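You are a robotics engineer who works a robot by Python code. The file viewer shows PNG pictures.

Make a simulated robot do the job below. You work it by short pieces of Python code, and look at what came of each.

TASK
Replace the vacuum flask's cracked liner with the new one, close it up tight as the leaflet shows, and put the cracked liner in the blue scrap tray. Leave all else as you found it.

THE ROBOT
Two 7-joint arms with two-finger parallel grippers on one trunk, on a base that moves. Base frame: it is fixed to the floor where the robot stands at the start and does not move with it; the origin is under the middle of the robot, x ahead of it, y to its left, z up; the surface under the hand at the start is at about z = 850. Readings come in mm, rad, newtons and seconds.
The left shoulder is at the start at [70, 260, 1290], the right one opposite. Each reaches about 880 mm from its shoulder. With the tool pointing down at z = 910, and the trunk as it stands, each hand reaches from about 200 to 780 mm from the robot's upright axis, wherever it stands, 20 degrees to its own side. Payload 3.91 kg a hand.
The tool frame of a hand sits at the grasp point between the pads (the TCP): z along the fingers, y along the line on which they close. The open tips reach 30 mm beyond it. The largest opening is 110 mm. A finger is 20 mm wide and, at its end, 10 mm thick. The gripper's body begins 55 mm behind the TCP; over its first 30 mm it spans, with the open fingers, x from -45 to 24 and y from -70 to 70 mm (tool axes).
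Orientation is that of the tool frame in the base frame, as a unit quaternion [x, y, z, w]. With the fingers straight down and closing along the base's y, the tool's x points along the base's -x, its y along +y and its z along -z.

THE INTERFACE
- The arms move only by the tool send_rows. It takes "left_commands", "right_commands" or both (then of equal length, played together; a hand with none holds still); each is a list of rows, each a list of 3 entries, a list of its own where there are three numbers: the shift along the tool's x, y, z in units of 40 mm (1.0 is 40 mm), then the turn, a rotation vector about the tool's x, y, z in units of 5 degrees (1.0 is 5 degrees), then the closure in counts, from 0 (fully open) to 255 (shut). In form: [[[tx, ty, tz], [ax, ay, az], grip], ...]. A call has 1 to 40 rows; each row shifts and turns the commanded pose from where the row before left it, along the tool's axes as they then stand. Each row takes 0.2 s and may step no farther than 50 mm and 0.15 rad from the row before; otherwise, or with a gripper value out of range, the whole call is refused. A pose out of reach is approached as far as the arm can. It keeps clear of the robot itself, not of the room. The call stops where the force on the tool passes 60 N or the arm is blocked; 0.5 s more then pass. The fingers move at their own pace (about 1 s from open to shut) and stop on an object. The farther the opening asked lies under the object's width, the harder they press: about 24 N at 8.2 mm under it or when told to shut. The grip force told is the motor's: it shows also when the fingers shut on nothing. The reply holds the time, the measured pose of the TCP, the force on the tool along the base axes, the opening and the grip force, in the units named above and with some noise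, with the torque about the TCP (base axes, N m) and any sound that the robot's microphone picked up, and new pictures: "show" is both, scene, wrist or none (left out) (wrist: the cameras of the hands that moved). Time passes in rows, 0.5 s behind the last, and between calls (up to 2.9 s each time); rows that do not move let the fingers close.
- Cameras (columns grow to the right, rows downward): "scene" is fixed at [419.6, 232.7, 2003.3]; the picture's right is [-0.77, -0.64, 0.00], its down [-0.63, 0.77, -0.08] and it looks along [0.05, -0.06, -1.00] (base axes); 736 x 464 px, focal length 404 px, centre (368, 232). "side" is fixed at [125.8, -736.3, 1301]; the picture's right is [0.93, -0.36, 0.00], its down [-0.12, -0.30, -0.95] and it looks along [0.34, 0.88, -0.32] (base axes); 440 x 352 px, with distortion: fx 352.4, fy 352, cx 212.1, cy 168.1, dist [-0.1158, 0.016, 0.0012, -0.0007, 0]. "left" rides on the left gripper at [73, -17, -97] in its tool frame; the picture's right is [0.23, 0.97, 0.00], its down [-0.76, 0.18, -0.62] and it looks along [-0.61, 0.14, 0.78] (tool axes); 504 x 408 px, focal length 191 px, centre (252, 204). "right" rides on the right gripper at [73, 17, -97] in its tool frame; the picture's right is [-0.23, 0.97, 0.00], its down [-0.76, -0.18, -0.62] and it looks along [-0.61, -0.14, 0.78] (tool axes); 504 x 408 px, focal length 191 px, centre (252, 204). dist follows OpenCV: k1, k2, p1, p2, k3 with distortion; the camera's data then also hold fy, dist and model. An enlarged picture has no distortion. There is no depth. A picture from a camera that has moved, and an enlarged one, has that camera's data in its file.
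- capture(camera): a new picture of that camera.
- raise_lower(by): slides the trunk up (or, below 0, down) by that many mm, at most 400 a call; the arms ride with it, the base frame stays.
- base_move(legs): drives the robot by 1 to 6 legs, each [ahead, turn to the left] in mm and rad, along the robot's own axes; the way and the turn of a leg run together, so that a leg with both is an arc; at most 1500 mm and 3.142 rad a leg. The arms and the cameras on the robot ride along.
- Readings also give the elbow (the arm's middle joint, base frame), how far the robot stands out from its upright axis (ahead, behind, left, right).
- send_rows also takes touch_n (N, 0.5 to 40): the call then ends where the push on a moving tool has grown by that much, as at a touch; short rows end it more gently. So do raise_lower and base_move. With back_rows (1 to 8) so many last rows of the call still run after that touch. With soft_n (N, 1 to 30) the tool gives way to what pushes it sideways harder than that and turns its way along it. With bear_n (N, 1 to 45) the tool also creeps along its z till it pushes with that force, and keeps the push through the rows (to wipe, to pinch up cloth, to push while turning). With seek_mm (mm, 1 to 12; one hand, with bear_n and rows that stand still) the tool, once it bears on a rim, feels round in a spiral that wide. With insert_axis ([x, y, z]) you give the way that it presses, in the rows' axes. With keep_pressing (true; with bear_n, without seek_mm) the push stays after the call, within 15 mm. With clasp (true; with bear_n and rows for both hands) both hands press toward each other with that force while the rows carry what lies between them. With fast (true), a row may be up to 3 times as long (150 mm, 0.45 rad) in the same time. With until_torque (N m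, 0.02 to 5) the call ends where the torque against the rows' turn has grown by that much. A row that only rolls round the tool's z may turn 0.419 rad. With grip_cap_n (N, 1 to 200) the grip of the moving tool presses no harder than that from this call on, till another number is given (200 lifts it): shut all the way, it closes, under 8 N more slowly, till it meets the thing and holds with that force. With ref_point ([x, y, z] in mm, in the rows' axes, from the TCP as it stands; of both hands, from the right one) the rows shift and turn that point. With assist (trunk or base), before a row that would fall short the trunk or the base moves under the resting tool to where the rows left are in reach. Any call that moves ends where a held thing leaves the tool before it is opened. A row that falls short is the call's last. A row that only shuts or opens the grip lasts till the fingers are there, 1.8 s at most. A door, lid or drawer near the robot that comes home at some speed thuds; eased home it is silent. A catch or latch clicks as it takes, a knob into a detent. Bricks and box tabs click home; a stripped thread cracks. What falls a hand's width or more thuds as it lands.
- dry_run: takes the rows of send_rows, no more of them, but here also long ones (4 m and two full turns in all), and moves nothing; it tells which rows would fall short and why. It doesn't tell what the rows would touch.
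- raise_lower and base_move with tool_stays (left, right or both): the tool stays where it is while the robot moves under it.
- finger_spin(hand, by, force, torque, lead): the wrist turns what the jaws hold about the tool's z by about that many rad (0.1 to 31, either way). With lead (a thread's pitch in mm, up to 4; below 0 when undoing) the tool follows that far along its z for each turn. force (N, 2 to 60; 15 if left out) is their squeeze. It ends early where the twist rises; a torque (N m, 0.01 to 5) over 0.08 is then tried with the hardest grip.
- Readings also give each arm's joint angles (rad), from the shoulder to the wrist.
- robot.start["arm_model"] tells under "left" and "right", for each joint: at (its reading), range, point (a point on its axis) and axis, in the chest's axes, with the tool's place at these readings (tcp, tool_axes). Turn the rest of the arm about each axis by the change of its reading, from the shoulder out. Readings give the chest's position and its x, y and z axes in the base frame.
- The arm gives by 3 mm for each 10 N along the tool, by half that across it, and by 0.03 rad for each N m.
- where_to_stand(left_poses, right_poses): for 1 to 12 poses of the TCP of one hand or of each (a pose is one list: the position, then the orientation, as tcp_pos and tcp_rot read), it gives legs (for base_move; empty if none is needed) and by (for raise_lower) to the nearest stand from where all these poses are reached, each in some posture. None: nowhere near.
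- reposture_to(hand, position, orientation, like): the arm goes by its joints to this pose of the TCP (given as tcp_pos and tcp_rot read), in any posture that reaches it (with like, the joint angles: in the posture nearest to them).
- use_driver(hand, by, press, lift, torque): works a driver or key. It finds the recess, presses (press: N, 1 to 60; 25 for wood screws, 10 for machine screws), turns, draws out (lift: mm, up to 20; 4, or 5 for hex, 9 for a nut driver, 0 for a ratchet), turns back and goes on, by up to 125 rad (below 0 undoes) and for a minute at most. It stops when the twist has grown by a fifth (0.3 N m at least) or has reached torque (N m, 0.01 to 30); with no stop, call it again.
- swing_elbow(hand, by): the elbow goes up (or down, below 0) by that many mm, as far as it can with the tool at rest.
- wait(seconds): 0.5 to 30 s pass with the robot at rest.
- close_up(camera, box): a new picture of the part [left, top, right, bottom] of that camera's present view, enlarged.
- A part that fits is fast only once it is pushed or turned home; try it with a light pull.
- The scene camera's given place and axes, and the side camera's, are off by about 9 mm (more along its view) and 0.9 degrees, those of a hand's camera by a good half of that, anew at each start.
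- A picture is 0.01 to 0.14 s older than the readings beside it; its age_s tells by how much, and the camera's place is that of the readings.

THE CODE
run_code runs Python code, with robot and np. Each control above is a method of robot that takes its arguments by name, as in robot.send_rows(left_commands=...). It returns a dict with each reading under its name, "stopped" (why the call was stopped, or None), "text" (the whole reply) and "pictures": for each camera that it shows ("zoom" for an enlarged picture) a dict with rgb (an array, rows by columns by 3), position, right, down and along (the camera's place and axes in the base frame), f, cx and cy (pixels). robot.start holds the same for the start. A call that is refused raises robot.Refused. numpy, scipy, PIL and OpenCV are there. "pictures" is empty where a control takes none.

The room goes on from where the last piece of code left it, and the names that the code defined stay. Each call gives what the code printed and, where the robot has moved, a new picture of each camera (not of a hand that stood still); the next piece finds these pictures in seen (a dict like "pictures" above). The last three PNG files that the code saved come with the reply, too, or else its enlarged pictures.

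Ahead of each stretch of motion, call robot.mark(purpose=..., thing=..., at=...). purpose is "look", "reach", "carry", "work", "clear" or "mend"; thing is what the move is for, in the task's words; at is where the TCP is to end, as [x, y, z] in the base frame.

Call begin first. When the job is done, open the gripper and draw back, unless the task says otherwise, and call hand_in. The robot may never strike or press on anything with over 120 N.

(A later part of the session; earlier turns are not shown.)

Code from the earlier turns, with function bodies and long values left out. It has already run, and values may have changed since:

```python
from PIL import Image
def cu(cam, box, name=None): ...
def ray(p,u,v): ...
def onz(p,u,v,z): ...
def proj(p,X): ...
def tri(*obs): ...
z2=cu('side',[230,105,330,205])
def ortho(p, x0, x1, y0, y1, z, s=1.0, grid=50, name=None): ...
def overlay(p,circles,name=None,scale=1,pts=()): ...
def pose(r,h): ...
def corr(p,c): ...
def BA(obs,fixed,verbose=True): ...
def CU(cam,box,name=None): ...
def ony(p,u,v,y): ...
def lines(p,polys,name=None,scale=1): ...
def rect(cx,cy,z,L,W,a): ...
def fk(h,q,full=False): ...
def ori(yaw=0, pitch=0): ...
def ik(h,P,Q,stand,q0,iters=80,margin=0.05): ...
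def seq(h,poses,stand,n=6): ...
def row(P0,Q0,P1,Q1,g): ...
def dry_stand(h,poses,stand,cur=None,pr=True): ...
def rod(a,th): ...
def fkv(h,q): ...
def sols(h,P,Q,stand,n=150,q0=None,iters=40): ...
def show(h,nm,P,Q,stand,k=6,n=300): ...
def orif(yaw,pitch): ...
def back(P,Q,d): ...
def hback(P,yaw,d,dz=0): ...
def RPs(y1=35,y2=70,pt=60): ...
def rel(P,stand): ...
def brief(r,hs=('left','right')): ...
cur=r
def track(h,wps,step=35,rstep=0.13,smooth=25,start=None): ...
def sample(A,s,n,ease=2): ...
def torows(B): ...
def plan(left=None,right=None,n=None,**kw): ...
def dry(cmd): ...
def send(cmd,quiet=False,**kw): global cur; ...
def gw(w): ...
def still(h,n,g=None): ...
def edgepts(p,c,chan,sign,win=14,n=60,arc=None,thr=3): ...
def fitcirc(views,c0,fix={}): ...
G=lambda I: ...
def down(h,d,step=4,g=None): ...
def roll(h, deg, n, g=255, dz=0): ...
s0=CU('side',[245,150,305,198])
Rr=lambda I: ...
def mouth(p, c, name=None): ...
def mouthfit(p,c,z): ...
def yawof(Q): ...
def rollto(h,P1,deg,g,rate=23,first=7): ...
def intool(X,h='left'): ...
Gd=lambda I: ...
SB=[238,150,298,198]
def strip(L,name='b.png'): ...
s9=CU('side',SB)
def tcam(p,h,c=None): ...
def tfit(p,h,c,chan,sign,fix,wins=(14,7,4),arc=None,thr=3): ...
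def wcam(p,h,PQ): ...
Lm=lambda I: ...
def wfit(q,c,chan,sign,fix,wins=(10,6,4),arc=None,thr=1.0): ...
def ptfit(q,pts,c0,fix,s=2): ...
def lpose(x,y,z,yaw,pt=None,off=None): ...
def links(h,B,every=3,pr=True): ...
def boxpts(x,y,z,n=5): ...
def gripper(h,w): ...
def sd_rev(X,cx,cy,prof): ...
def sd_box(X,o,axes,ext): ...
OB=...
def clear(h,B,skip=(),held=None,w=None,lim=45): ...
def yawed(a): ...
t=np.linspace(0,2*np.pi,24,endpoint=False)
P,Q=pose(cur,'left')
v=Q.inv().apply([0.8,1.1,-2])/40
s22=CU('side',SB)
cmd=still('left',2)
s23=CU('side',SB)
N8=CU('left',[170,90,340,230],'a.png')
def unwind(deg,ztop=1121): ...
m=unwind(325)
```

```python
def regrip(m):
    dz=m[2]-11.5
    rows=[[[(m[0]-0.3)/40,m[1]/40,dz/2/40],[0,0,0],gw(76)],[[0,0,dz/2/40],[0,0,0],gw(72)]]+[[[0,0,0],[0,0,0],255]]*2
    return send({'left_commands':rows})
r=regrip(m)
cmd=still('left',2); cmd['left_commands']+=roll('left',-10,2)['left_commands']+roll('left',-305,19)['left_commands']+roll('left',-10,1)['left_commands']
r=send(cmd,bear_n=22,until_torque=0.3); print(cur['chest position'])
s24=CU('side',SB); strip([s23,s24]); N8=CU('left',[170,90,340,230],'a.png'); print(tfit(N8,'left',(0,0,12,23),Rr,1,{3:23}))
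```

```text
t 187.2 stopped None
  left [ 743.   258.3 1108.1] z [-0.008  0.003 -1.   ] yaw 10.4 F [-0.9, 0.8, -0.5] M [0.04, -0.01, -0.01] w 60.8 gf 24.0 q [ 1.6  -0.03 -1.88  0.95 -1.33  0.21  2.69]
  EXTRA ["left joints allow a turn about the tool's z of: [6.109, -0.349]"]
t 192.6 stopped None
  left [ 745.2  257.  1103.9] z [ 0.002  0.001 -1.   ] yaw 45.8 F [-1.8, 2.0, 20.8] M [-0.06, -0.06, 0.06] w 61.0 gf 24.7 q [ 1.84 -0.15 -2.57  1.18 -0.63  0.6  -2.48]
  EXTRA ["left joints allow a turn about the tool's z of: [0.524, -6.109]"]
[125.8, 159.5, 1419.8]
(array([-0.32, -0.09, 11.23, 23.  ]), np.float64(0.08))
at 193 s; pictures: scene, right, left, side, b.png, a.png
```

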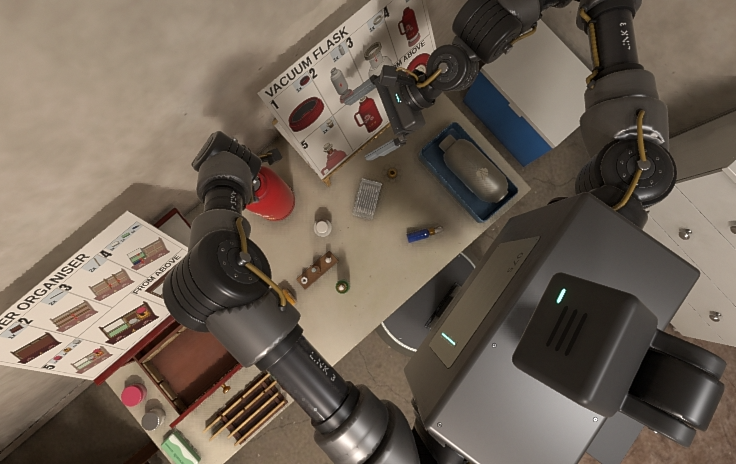

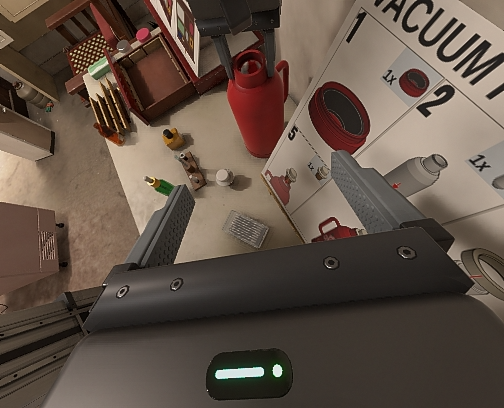

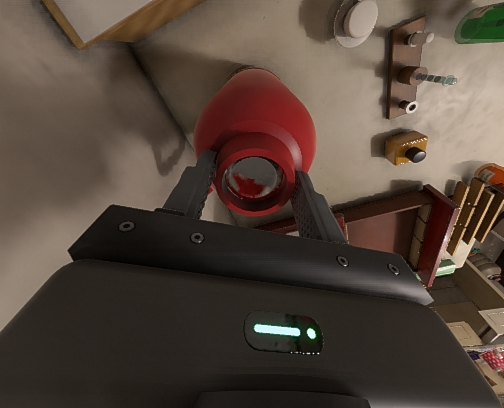

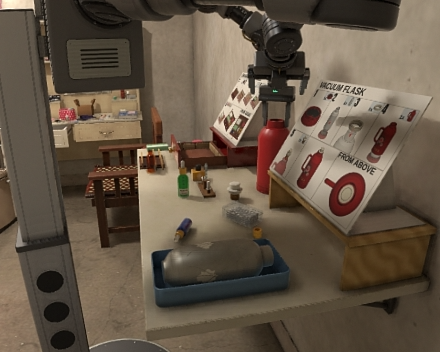

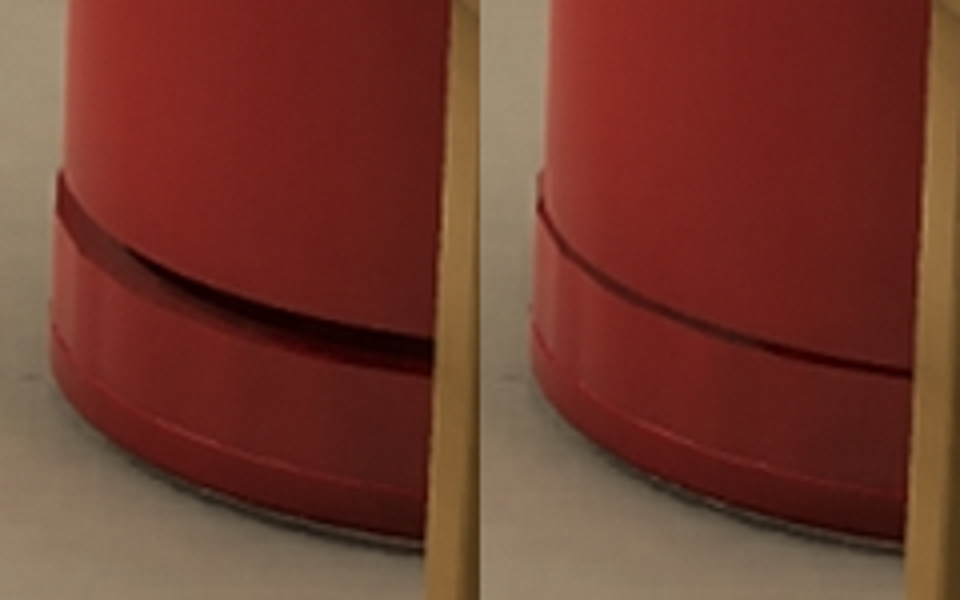

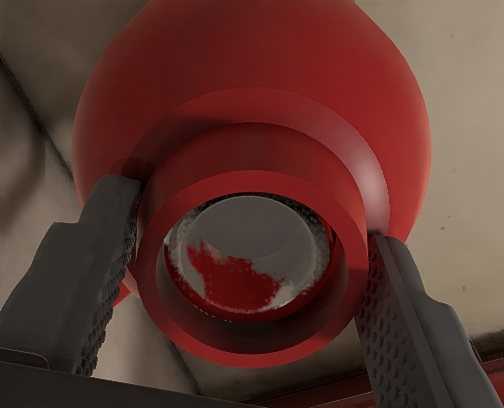

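```python
def unwind(deg,ztop,zm,ease):
    r=send({'left_commands':[[[0,0,-ease/40],[0,0,0],255],[[0,0,0],[0,0,0],gw(88)]]},quiet=True)
    P,Q=pose(cur,'left')
    r=send(rollto('left',[P[0],P[1],ztop],deg,gw(88),first=4)); print(cur['chest position'])
    N=CU('left',[170,90,340,230]); P,Q=pose(cur,'left')
    m=tfit(N,'left',(0,0,P[2]-zm,23),Rr,1,{3:23},wins=(16,8,4)); print(m); overlay(tcam(N,'left'),[tuple(m[0])],'a.png',1.3)
    return m[0]
m=unwind(185,1117,1092,6)
```

```text
t 196.4 stopped None
  left [ 743.8  257.5 1114.6] z [ 0.002 -0.004 -1.   ] yaw -129.7 F [-0.6, -0.4, 0.3] M [0.01, -0.04, -0.02] w 87.9 gf 0.0 q [ 1.62 -0.03 -1.96  0.97 -1.27  0.26  0.29]
  EXTRA ["left joints allow a turn about the tool's z of: [3.665, -2.793]"]
[130.4, 159.7, 1431.7]
(array([-1.42, -1.14, 21.52, 23.  ]), np.float64(0.06))
at 196 s; pictures: scene, left, side, a.png
```

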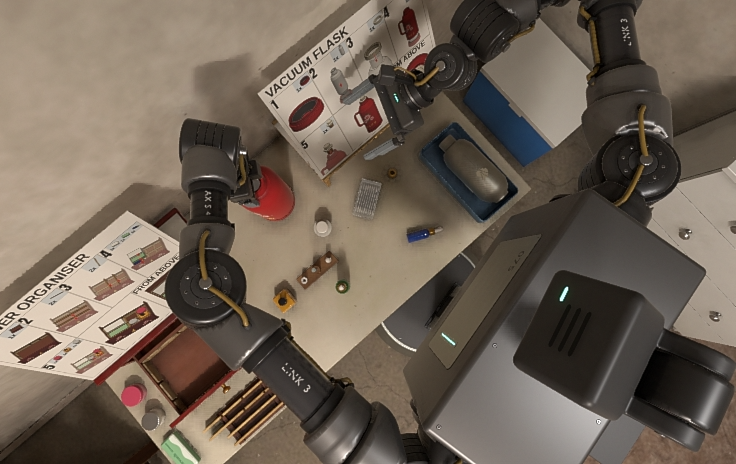

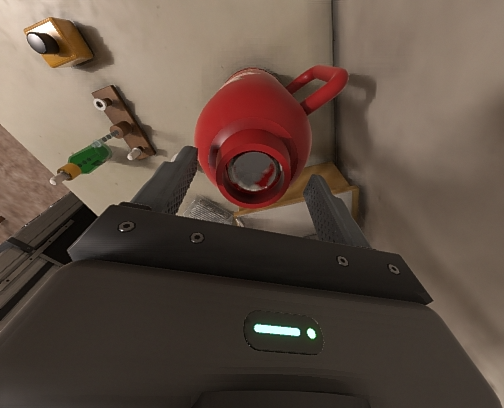

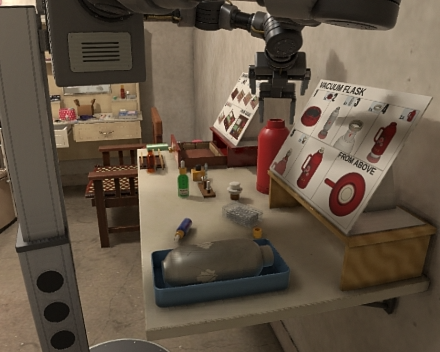

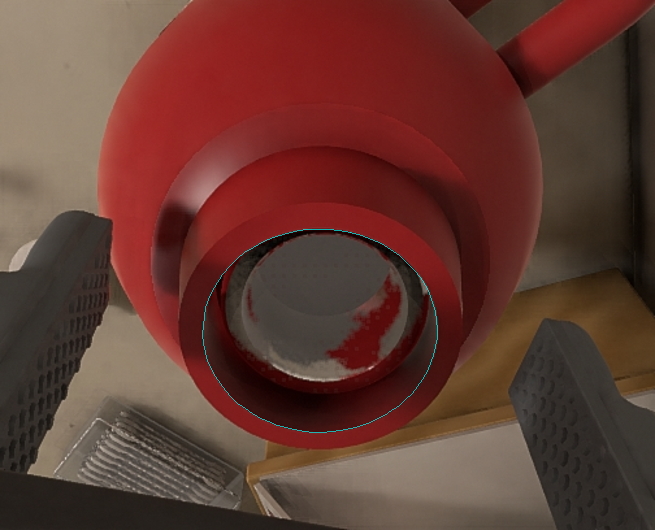

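```python
r=regrip(m)
robot.mark(purpose='work',thing="the flask's shell (tighten)",at=[743,258,1103])
cmd=still('left',4); cmd['left_commands']+=roll('left',-140,20)['left_commands']
r=send(cmd,bear_n=44,until_torque=0.45,keep_pressing=True); print(cur['chest position'])
s25=CU('side',SB); strip([s24,s25]); N8=CU('left',[150,50,350,230],'a.png'); print(tfit(N8,'left',(0,0,12,23),Rr,1,{3:23}))
```

```text
t 198.1 stopped None
  left [ 741.9  256.6 1104.4] z [-0.001 -0.003 -1.   ] yaw -129.7 F [1.8, -0.7, 0.8] M [-0.03, 0.0, -0.01] w 61.0 gf 24.1 q [ 1.6  -0.03 -1.96  0.98 -1.26  0.24  0.29]
  EXTRA ["left joints allow a turn about the tool's z of: [3.665, -2.793]"]
t 201.9 stopped stopped in row 16 (left hand): the torque grew by the amount asked; the commanded pose is now the measured one
  left [ 746.5  256.8 1102.5] z [ 0.009 -0.006 -1.   ] yaw 155.6 F [-2.6, -0.3, 6.1] M [-0.02, 0.1, 0.02] w 61.4 gf 23.8 q [ 1.7  -0.06 -2.24  1.08 -1.    0.42 -0.83]
  EXTRA ["left joints allow a turn about the tool's z of: [2.443, -4.189]", 'stopped in row 16 (left hand): the torque grew by the amount asked; the commanded pose is now the measured one']
[131.3, 160.3, 1431.0]
(array([ 1.37, -0.21, 10.18, 23.  ]), np.float64(0.09))
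at 202 s; pictures: scene, right, left, side, b.png, a.png
```

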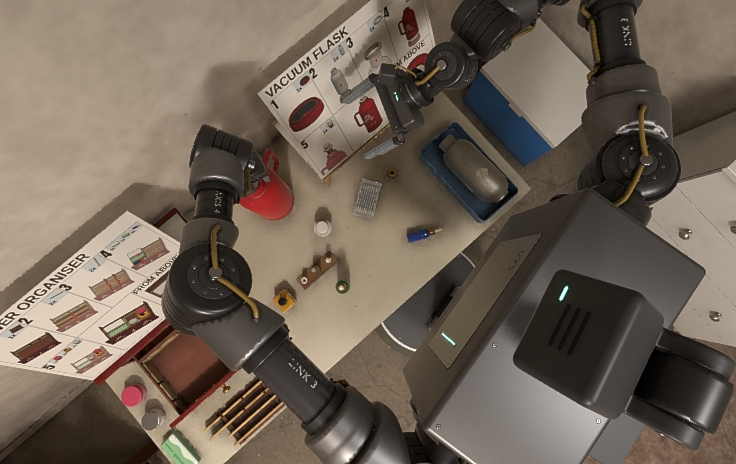

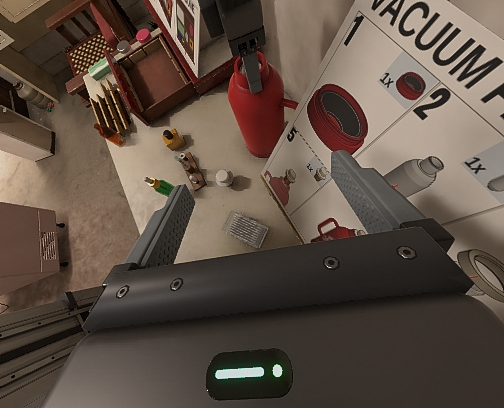

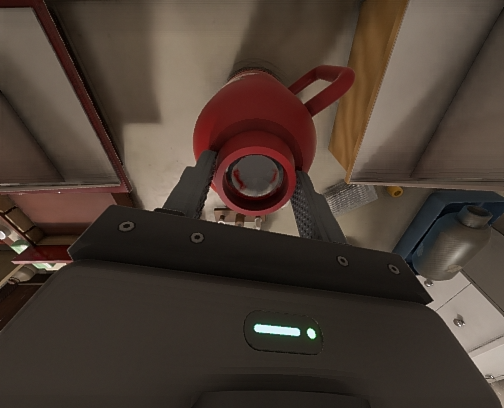

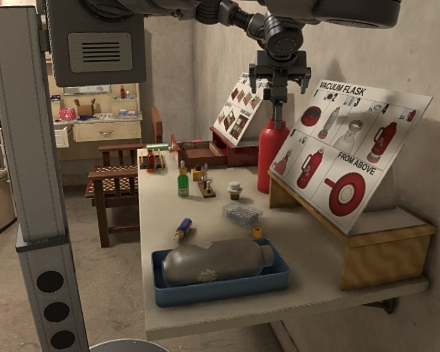

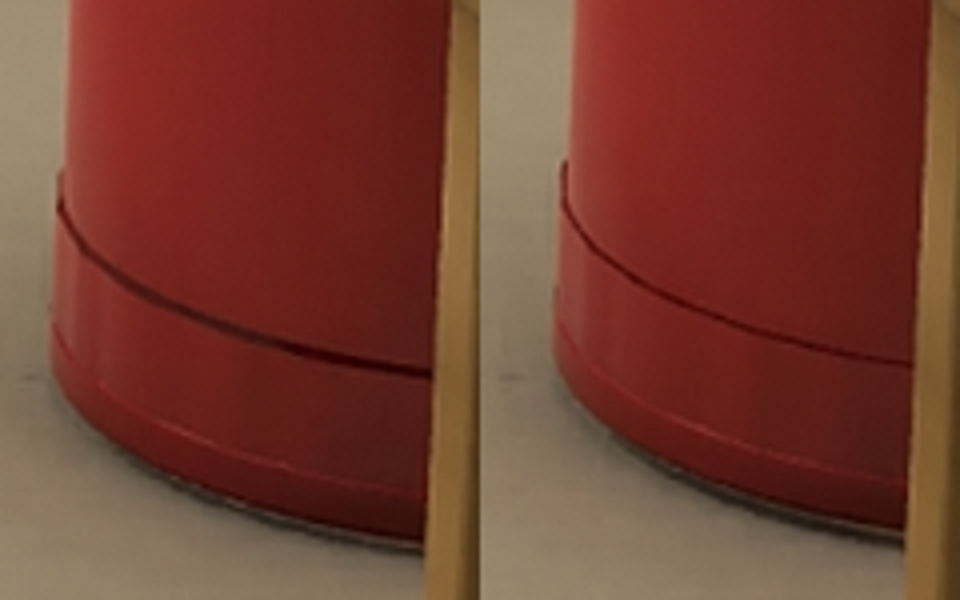

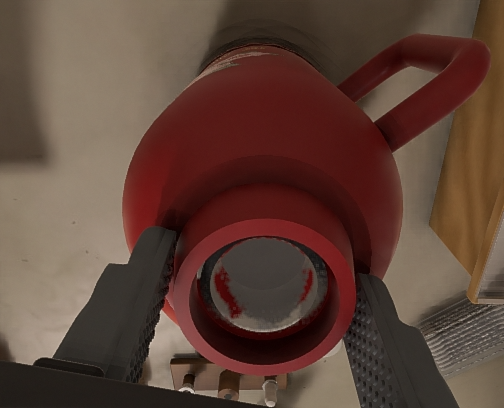

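```python
P,Q=pose(cur,'left')
cmd={'left_commands':[row(P,Q,P+[-1.5,0,0],ori(yawof(Q)),255)]+still('left',4)['left_commands']+roll('left',-18,9)['left_commands']}
r=send(cmd,bear_n=44,until_torque=1.0,keep_pressing=True); print(cur['chest position'])
s26=CU('side',SB); strip([s24,s25,s26]); N9=CU('left',[150,50,350,230],'a.png'); print(tfit(N9,'left',(0,0,12,23),Rr,1,{3:23}))
```

```text
t 205.2 stopped None
  left [ 747.1  255.2 1100.7] z [ 0.012 -0.009 -1.   ] yaw 139.9 F [1.2, -1.5, 42.7] M [-0.22, 0.03, 0.75] w 61.4 gf 24.0 q [ 1.71 -0.09 -2.31  1.06 -0.93  0.47 -1.07]
  EXTRA ["left joints allow a turn about the tool's z of: [2.094, -4.538]"]
[123.7, 159.8, 1432.1]
(array([ 1.42, -0.22, 10.11, 23.  ]), np.float64(0.1))
at 205 s; pictures: scene, right, left, side, b.png, a.png
```

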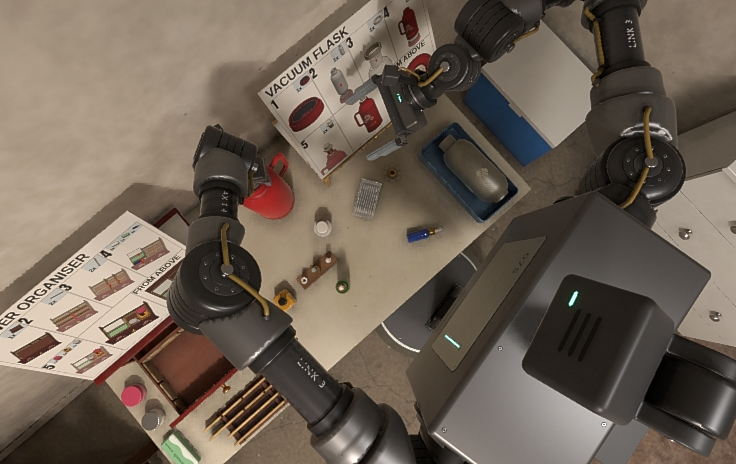

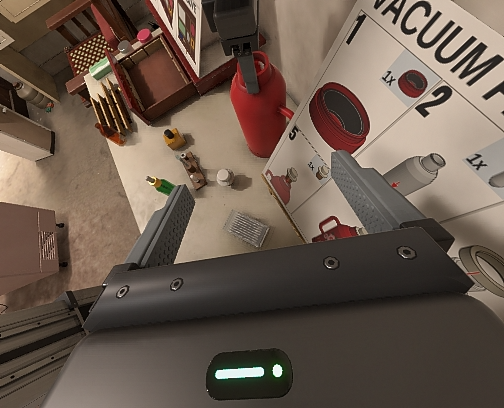

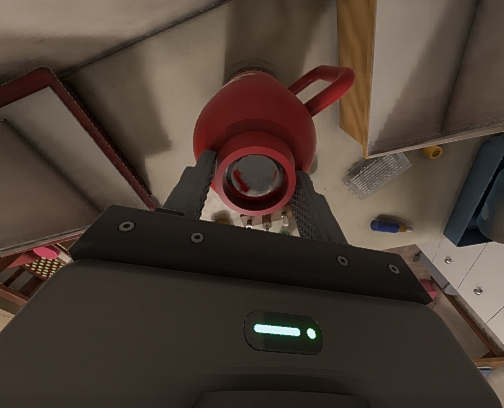

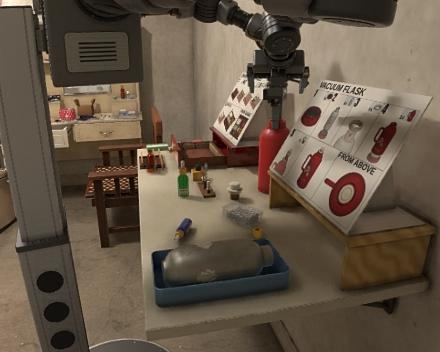

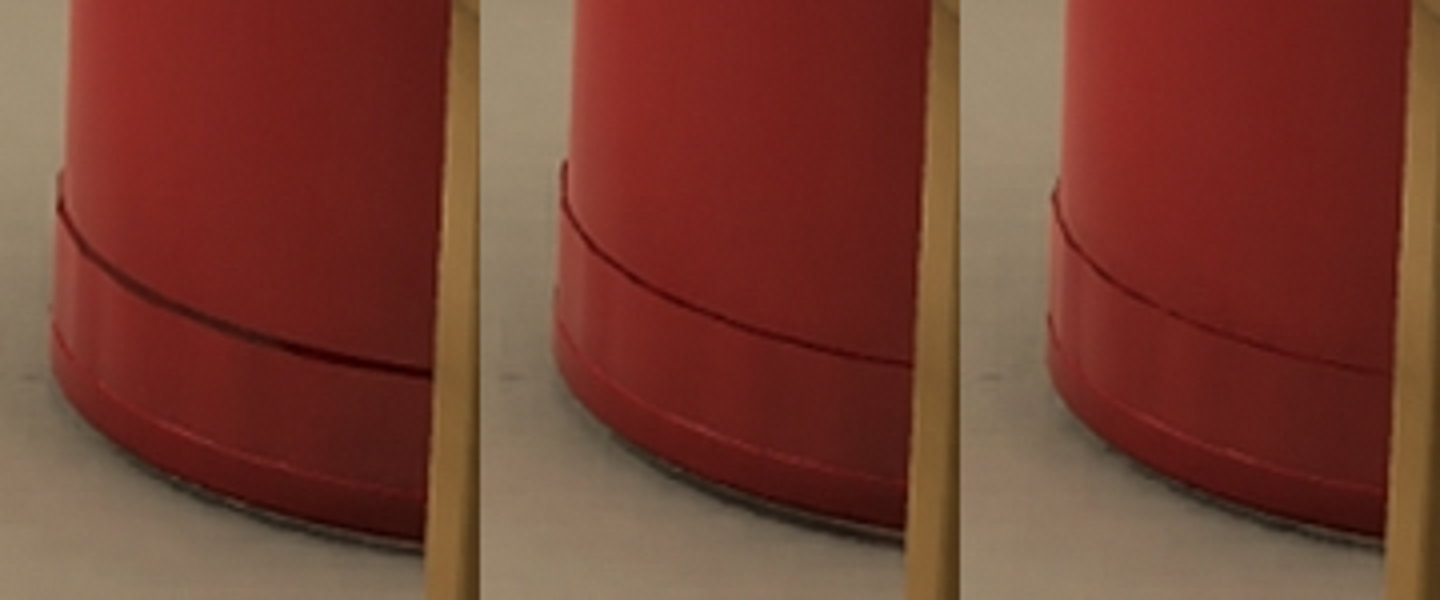

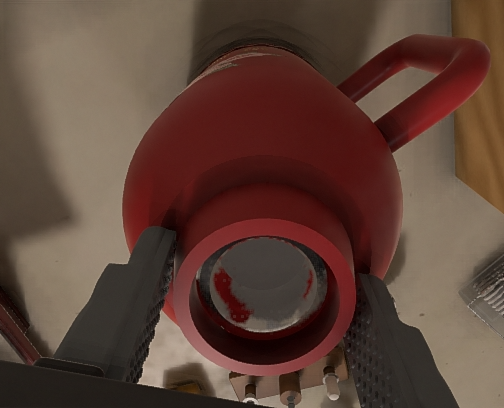

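```python
PQ=pose(cur,'left'); Nw=wcam(N9,'left',PQ); X=onz(Nw,470,55,1020); ha=np.degrees(np.arctan2(X[1]-PQ[0][1],X[0]-PQ[0][0])); print('handle',X.round(),ha)
turn=72-ha; print(turn)
robot.mark(purpose='carry',thing='vacuum flask (back as it stood)',at=[754.5,257.5,1101])
r=send(down('left',-21,5.3))
P,Q=pose(cur,'left'); y0=yawof(Q)
print(P,y0)
```

```text
handle [ 769.  163. 1020.] -76.66991311394246
148.66991311394247
t 206.2 stopped None
  left [ 744.9  256.9 1101.3] z [ 0.005 -0.004 -1.   ] yaw 138.1 F [1.5, -3.3, 4.7] M [-0.1, -0.03, 0.08] w 61.4 gf 24.4 q [ 1.69 -0.06 -2.22  1.06 -1.03  0.41 -1.16]
  EXTRA ["left joints allow a turn about the tool's z of: [2.094, -4.363]"]
[ 744.9  256.9 1101.3] 138.05662951995555
at 206 s; pictures: scene, right, side
```

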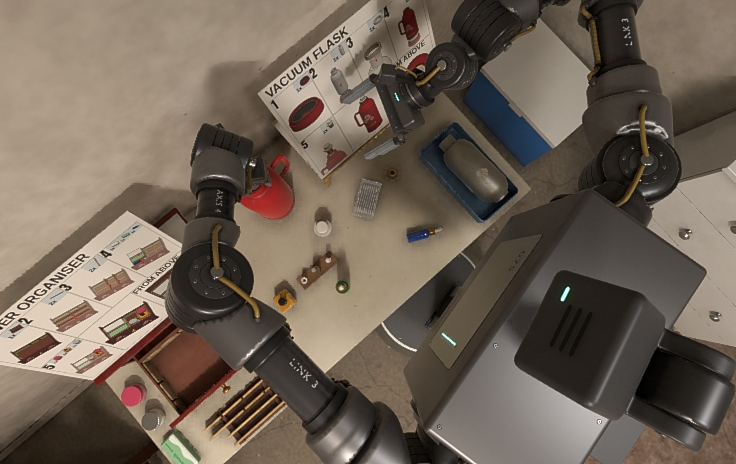

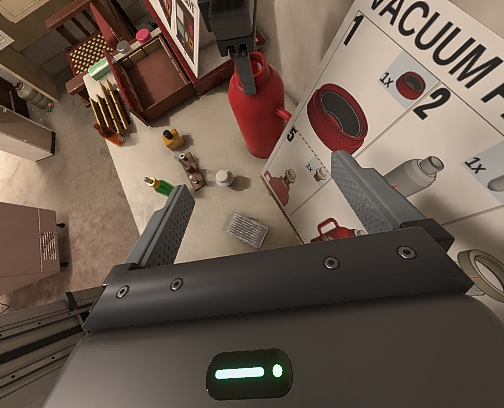

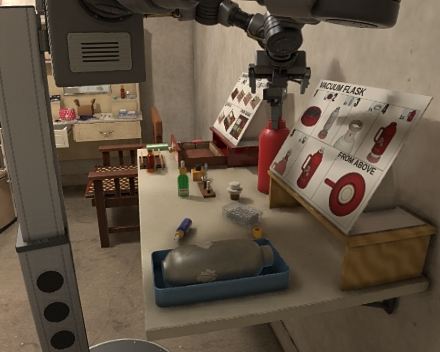

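```python
cmd,B=plan(left=[(P+[0,0,12],ori(y0)),([748,257,1113],ori(y0+85)),([754.5,257.5,1113],ori(y0+turn))],step=12,rstep=0.14,smooth=1.5)
if dry(cmd):
    r=send(cmd)
    r=send(down('left',16,2),touch_n=8)
    s27=CU('side',[245,150,305,198]); Image.fromarray(np.concatenate([s0['rgb'][150:340,70:230],s27['rgb'][150:340,70:230]],1)).resize((1280,760),Image.BICUBIC).save('b.png')
    M13=CU('scene',[300,205,345,248],'a.png')
```

```text
dry 22 rows: every row is in reach
t 211.8 stopped None
  left [ 754.7  257.7 1111. ] z [-0.008  0.006 -1.   ] yaw -73.1 F [-0.7, -0.3, -6.2] M [-0.07, -0.02, -0.01] w 61.4 gf 24.1 q [ 1.61 -0.07 -1.99  0.88 -1.27  0.3   1.22]
  EXTRA ["left joints allow a turn about the tool's z of: [4.538, -1.92]"]
t 213.8 stopped stopped in row 8 (left hand): the force on the tool changed by as much as was asked; the commanded pose now lies on the row's line, as far along as the tool got
  left [ 756.4  259.  1102.9] z [-0.008  0.006 -1.   ] yaw -73.2 F [0.9, -0.2, -5.9] M [0.0, -0.05, 0.0] w 61.4 gf 24.0 q [ 1.59 -0.08 -2.    0.85 -1.26  0.3   1.21]
  EXTRA ["left joints allow a turn about the tool's z of: [4.538, -1.92]", "stopped in row 8 (left hand): the force on the tool changed by as much as was asked; the commanded pose now lies on the row's line, as far along as the tool got"]
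at 214 s; pictures: scene, left, side, b.png, a.png
```

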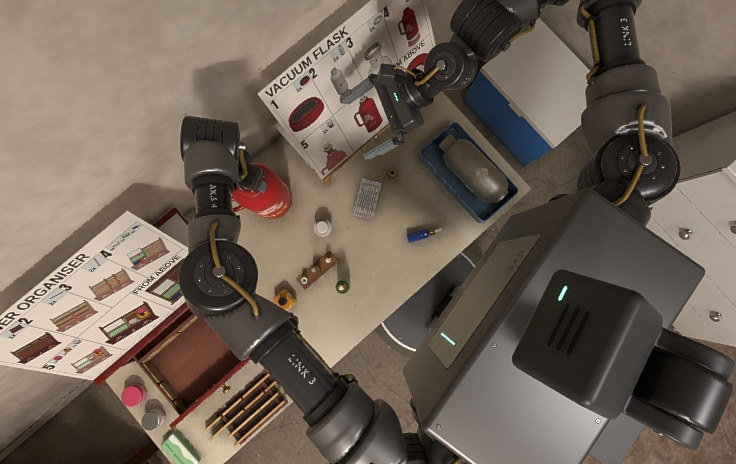

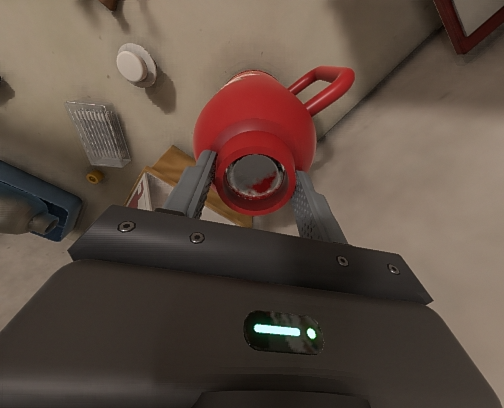

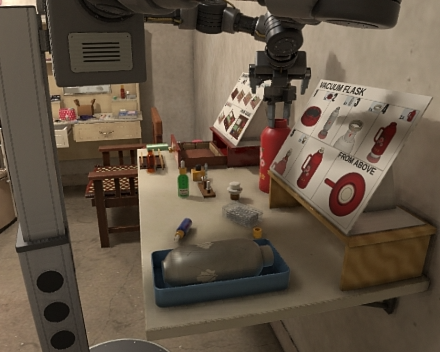

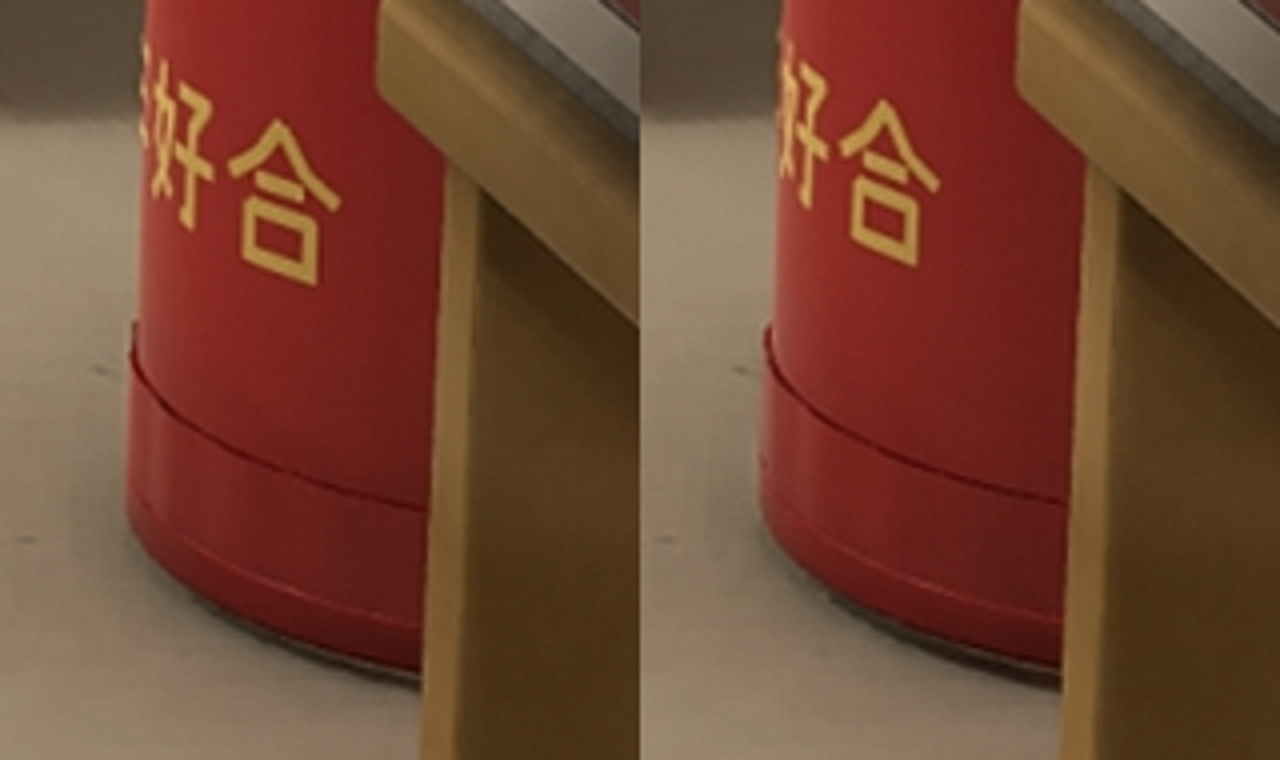

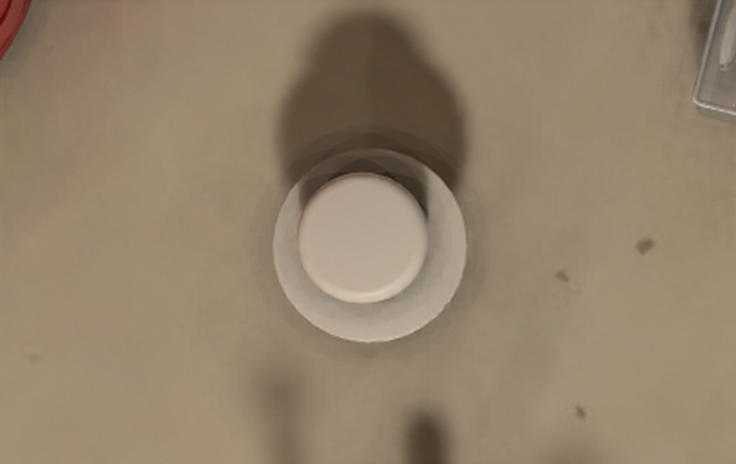

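```python
r=send({'left_commands':[[[0,0,2/40],[0,0,0],255],[[0,0,0],[0,0,0],255],[[0,0,0],[0,0,0],gw(80)]]})
NF=CU('left',[170,90,340,230]); P,Q=pose(cur,'left'); mF=tfit(NF,'left',(0,0,11,23),Rr,1,{3:23}); FM=P+Q.apply(mF[0][:3]); print(mF,FM)
for k in('shell','handle','new','old','base'): OB.pop(k,None)
OB['flask']=lambda X:sd_rev(X,755,258,[(850,58),(1033,57),(1058,48),(1071,32),(1092,28)])
YS=-73
cmd,B=plan(left=[([P[0],P[1],1155],ori(YS),gw(80)),([650,240,1160],ori(YS),gw(70)),([585,229,1060],ori(YS),gw(60)),([585,229,950],ori(YS),gw(56))],step=32,smooth=11)
ok=dry(cmd); clear('left',B['left'])
if ok:
    robot.mark(purpose='reach',thing='stopper of the vacuum flask',at=[585,229,917])
    r=send(cmd)
    P,Q=pose(cur,'left'); N10=CU('left',[190,100,320,210]); 
    fl=tfit(N10,'left',(0,0,P[2]-883.5,24.8),Gd,0,{2:P[2]-883.5},wins=(12,6,3),thr=1); print(fl); overlay(tcam(N10,'left'),[tuple(fl[0]),(fl[0][0],fl[0][1],fl[0][2]-18.5,16)],'a.png',1.6)
```

```text
t 214.9 stopped None
  left [ 755.1  258.5 1102.5] z [-0.008  0.006 -1.   ] yaw -73.0 F [0.2, -0.2, -0.4] M [0.01, 0.01, 0.0] w 79.5 gf 0.0 q [ 1.59 -0.08 -2.    0.85 -1.26  0.3   1.21]
  EXTRA ["left joints allow a turn about the tool's z of: [4.538, -1.92]"]
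(array([-0.71, -0.73, 11.16, 23.  ]), np.float64(0.08)) [ 754.51968908  257.67402362 1091.33919348]
dry 14 rows: every row is in reach
clearances: fing-flask 6@0, fing-stopper 17@14, body-flask 44@14
t 219.0 stopped None
  left [585.1 231.7 951.8] z [ 0.004 -0.005 -1.   ] yaw -72.8 F [-0.4, 1.2, 0.5] M [0.0, 0.02, 0.01] w 56.5 gf 0.1 q [ 1.42  0.02 -2.14  1.53 -0.99 -0.13  1.76]
  EXTRA ["left joints allow a turn about the tool's z of: [4.887, -1.396]"]
(array([-1.39, -1.79, 68.3 , 24.86]), np.float64(0.13))
at 219 s; pictures: scene, left, side, a.png
```

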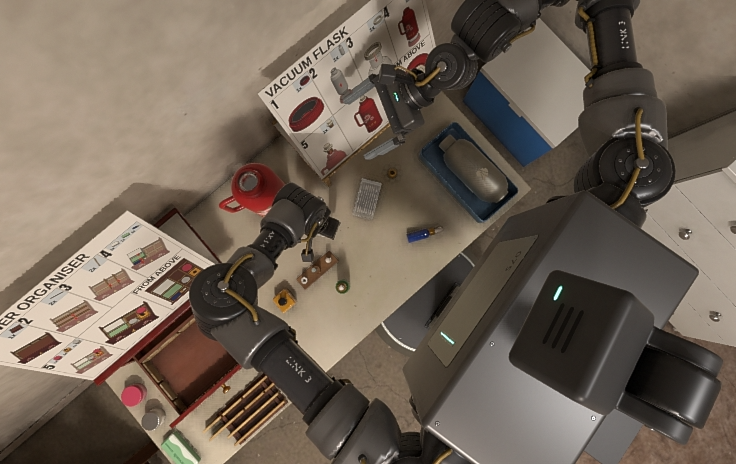

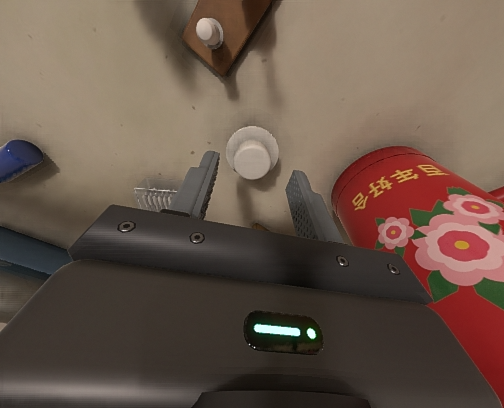

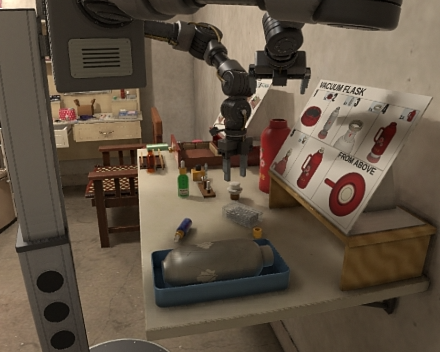

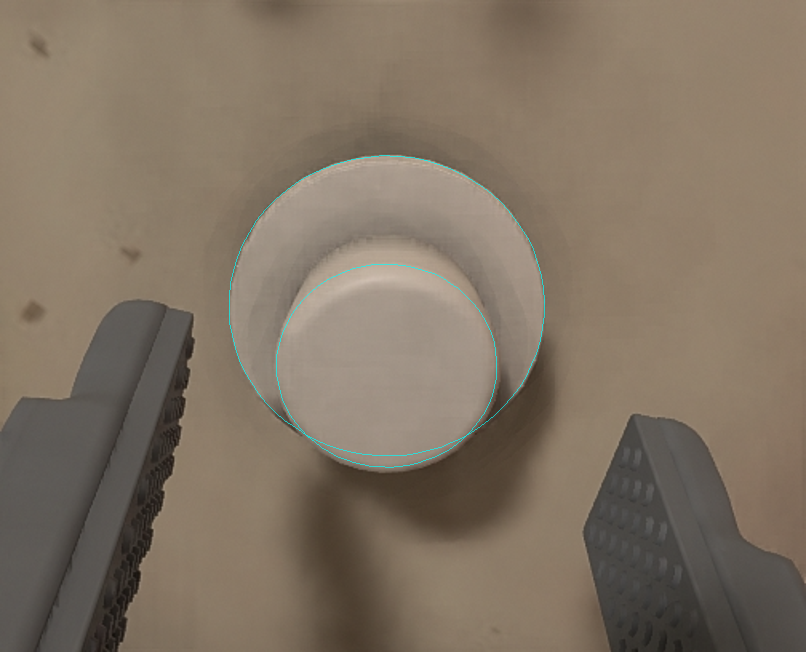

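```python
rows=[[[-1.4/40,-1.8/40,8/40],[0,0,0],gw(50)],[[0,0,14/40],[0,0,0],gw(46)],[[0,0,9/40],[0,0,0],gw(46)],[[0,0,4.3/40],[0,0,0],gw(46)]]+[[[0,0,0],[0,0,0],255]]*2
r=send({'left_commands':rows})
P,Q=pose(cur,'left')
cmd,B=plan(left=[([P[0],P[1],1090],ori(YS)),([650,240,1195],ori(YS)),([754.6,257.8,1195],ori(YS)),([754.6,257.8,1166],ori(YS))],step=32,smooth=12)
heldP=np.concatenate([np.c_[r_*np.cos(t),r_*np.sin(t),np.full(24,z)] for z,r_ in((33,25),(42,22),(67,15))])
ok=dry(cmd); clear('left',B['left'],skip=('stopper',),held=heldP,w=32)
if ok:
    robot.mark(purpose='carry',thing='stopper of the vacuum flask',at=[754.6,257.8,1128])
    r=send(cmd)
    N11=CU('left',[190,90,320,210],'a.png'); s28=CU('side',[250,95,305,139],'b.png')
    P,Q=pose(cur,'left')
    fl=tfit(N11,'left',(0,0,33,24.8),Gd,0,{3:24.8},wins=(8,4,3),arc=(-60,60),thr=1); print('flange',fl)
```

```text
t 220.9 stopped None
  left [584.3 226.9 917.3] z [ 0.005 -0.006 -1.   ] yaw -72.8 F [0.3, 0.3, 9.2] M [0.04, 0.04, -0.01] w 31.8 gf 23.9 q [ 1.35 -0.   -2.16  1.43 -0.96 -0.15  1.7 ]
  EXTRA ["left joints allow a turn about the tool's z of: [4.887, -1.571]"]
dry 16 rows: every row is in reach
clearances: held-table 0@0, held-flask 7@16, fing-table 37@0, fing-flask 44@16
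t 224.6 stopped None
  left [ 755.5  256.6 1161.5] z [-0.     0.003 -1.   ] yaw -73.3 F [0.9, -0.1, 0.3] M [-0.03, 0.0, -0.05] w 31.6 gf 23.7 q [ 1.78 -0.07 -2.13  1.   -1.18  0.48  1.34]
  EXTRA ["left joints allow a turn about the tool's z of: [4.712, -1.745]"]
flange (array([ 3.19, -1.  , 29.05, 24.8 ]), np.float64(0.22))
at 225 s; pictures: scene, left, side, a.png, b.png
```

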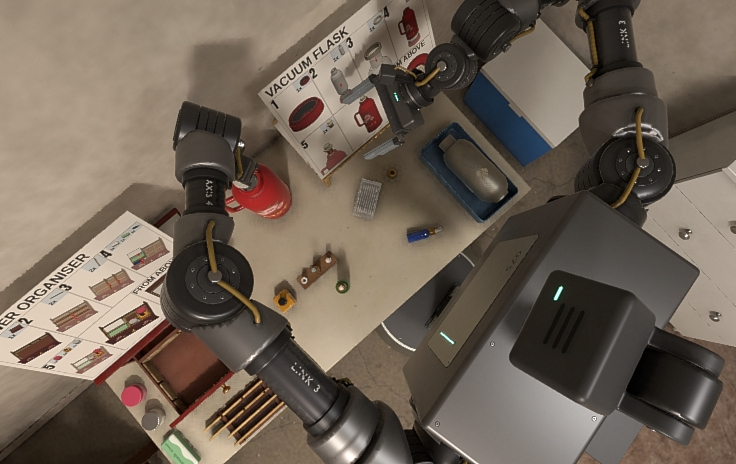

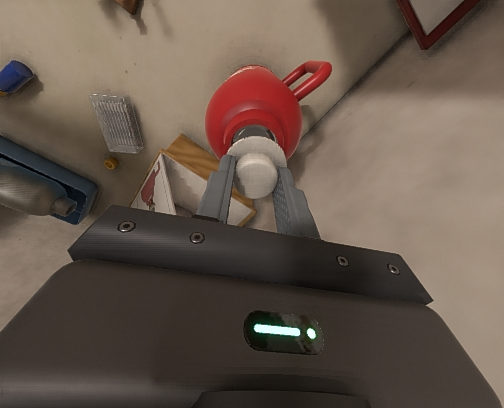

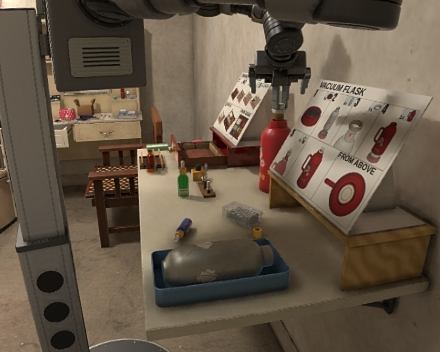

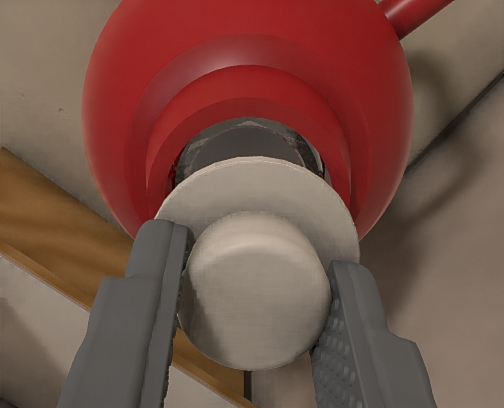

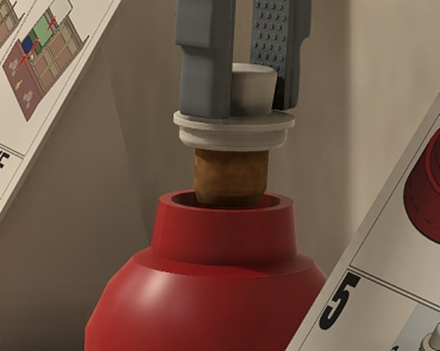

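```python
Tq=tcam(N11,'left'); zm=P[2]-1091.3
fl,e,E=wfit(Tq,(1,0,31,24.8),Gd,-1,{2:30.5},wins=(8,4,3),arc=(-55,55),thr=2); print('flange',fl,e)
kn,e,E=wfit(Tq,(1,0,14,16.2),Gd,0,{3:16.2},wins=(8,4,3),arc=(100,260),thr=2); print('knob',kn,e)
mo,e,E=wfit(Tq,(0,0,zm,23),Rr,+1,{2:zm,3:23},wins=(12,6,3),arc=(-70,70),thr=2); print('mouth',mo,e)
print('in world', Q.apply([mo[0]-fl[0],mo[1]-fl[1],0]))
overlay(Tq,[tuple(fl),tuple(mo),(mo[0],mo[1],zm,28)],'a.png',1.8);
```

```text
flange [ 7.28  0.43 30.5  20.97] 0.06
knob [ 2.42 -0.27 14.9  16.2 ] 0.11
mouth [ 1.6  -1.02 70.2  23.  ] 0.07
in world [ 0.24058272 -5.85719625 -0.01649349]
at 225 s; pictures: a.png
```

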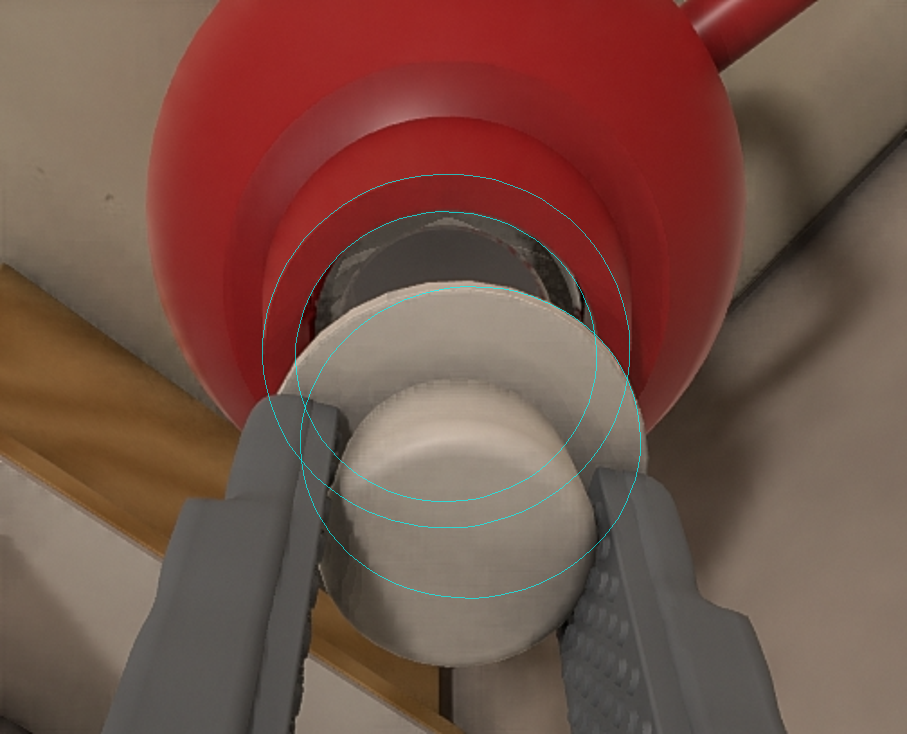

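```python
robot.mark(purpose='work',thing='stopper (press home)',at=[754.6,257.6,1128])
rows=[[[-0.3/40,-1.2/40,3/40],[0,0,0],255]]+[[[0,0,4/40],[0,0,0],255]]*6+[[[0,0,2/40],[0,0,0],255]]*7
r=send({'left_commands':rows},touch_n=6)
s29=CU('side',[250,95,305,139],'a.png')
```

```text
t 227.9 stopped stopped in row 14 (left hand): the force on the tool changed by as much as was asked; the commanded pose now lies on the row's line, as far along as the tool got
  left [ 754.1  255.9 1127.7] z [-0.002  0.001 -1.   ] yaw -73.3 F [0.7, 0.6, 0.7] M [0.03, 0.0, 0.04] w 31.6 gf 24.2 q [ 1.72 -0.07 -2.14  0.99 -1.15  0.43  1.35]
  EXTRA ["left joints allow a turn about the tool's z of: [4.712, -1.92]", "stopped in row 14 (left hand): the force on the tool changed by as much as was asked; the commanded pose now lies on the row's line, as far along as the tool got"]
at 228 s; pictures: scene, left, side, a.png
```

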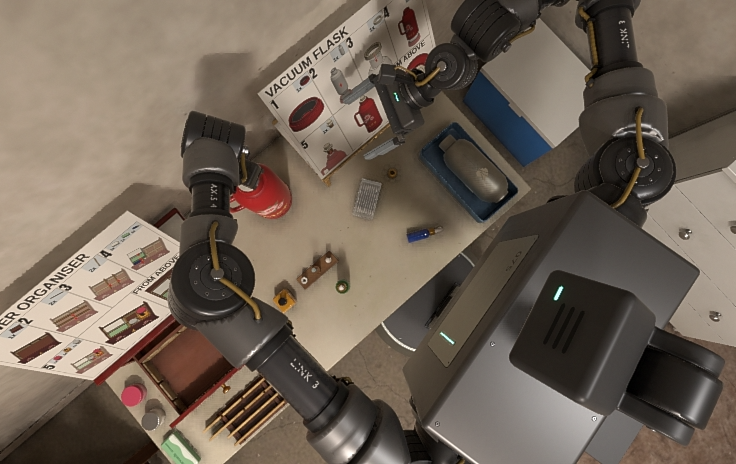

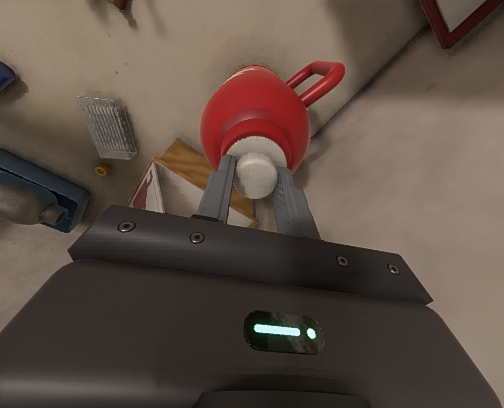

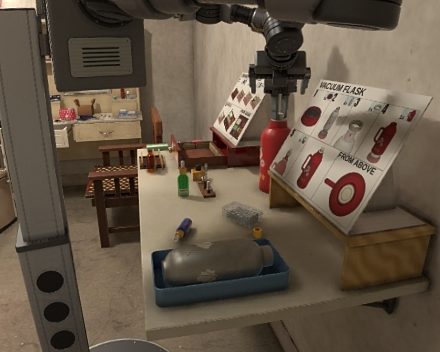

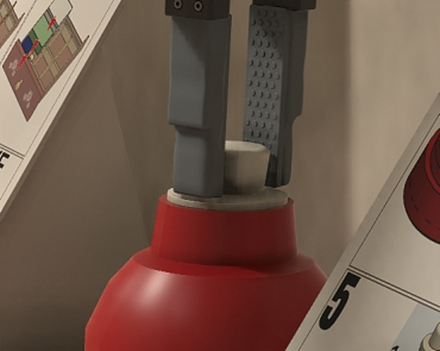

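```python
r=send(still('left',5),bear_n=15)
z2b=cu('side',[230,105,330,205])
Image.fromarray(np.concatenate([z2['rgb'][15:105,160:270],z2b['rgb'][15:105,160:270]],1)).resize((1320,540),Image.BICUBIC).save('a.png')
```

```text
t 229.1 stopped None
  left [ 754.1  256.  1127.6] z [-0.002  0.004 -1.   ] yaw -73.3 F [-0.1, -0.1, 15.1] M [-0.06, 0.07, -0.05] w 31.6 gf 24.1 q [ 1.72 -0.08 -2.14  0.97 -1.16  0.44  1.34]
  EXTRA ["left joints allow a turn about the tool's z of: [4.712, -1.92]"]
at 229 s; pictures: scene, side, a.png
```

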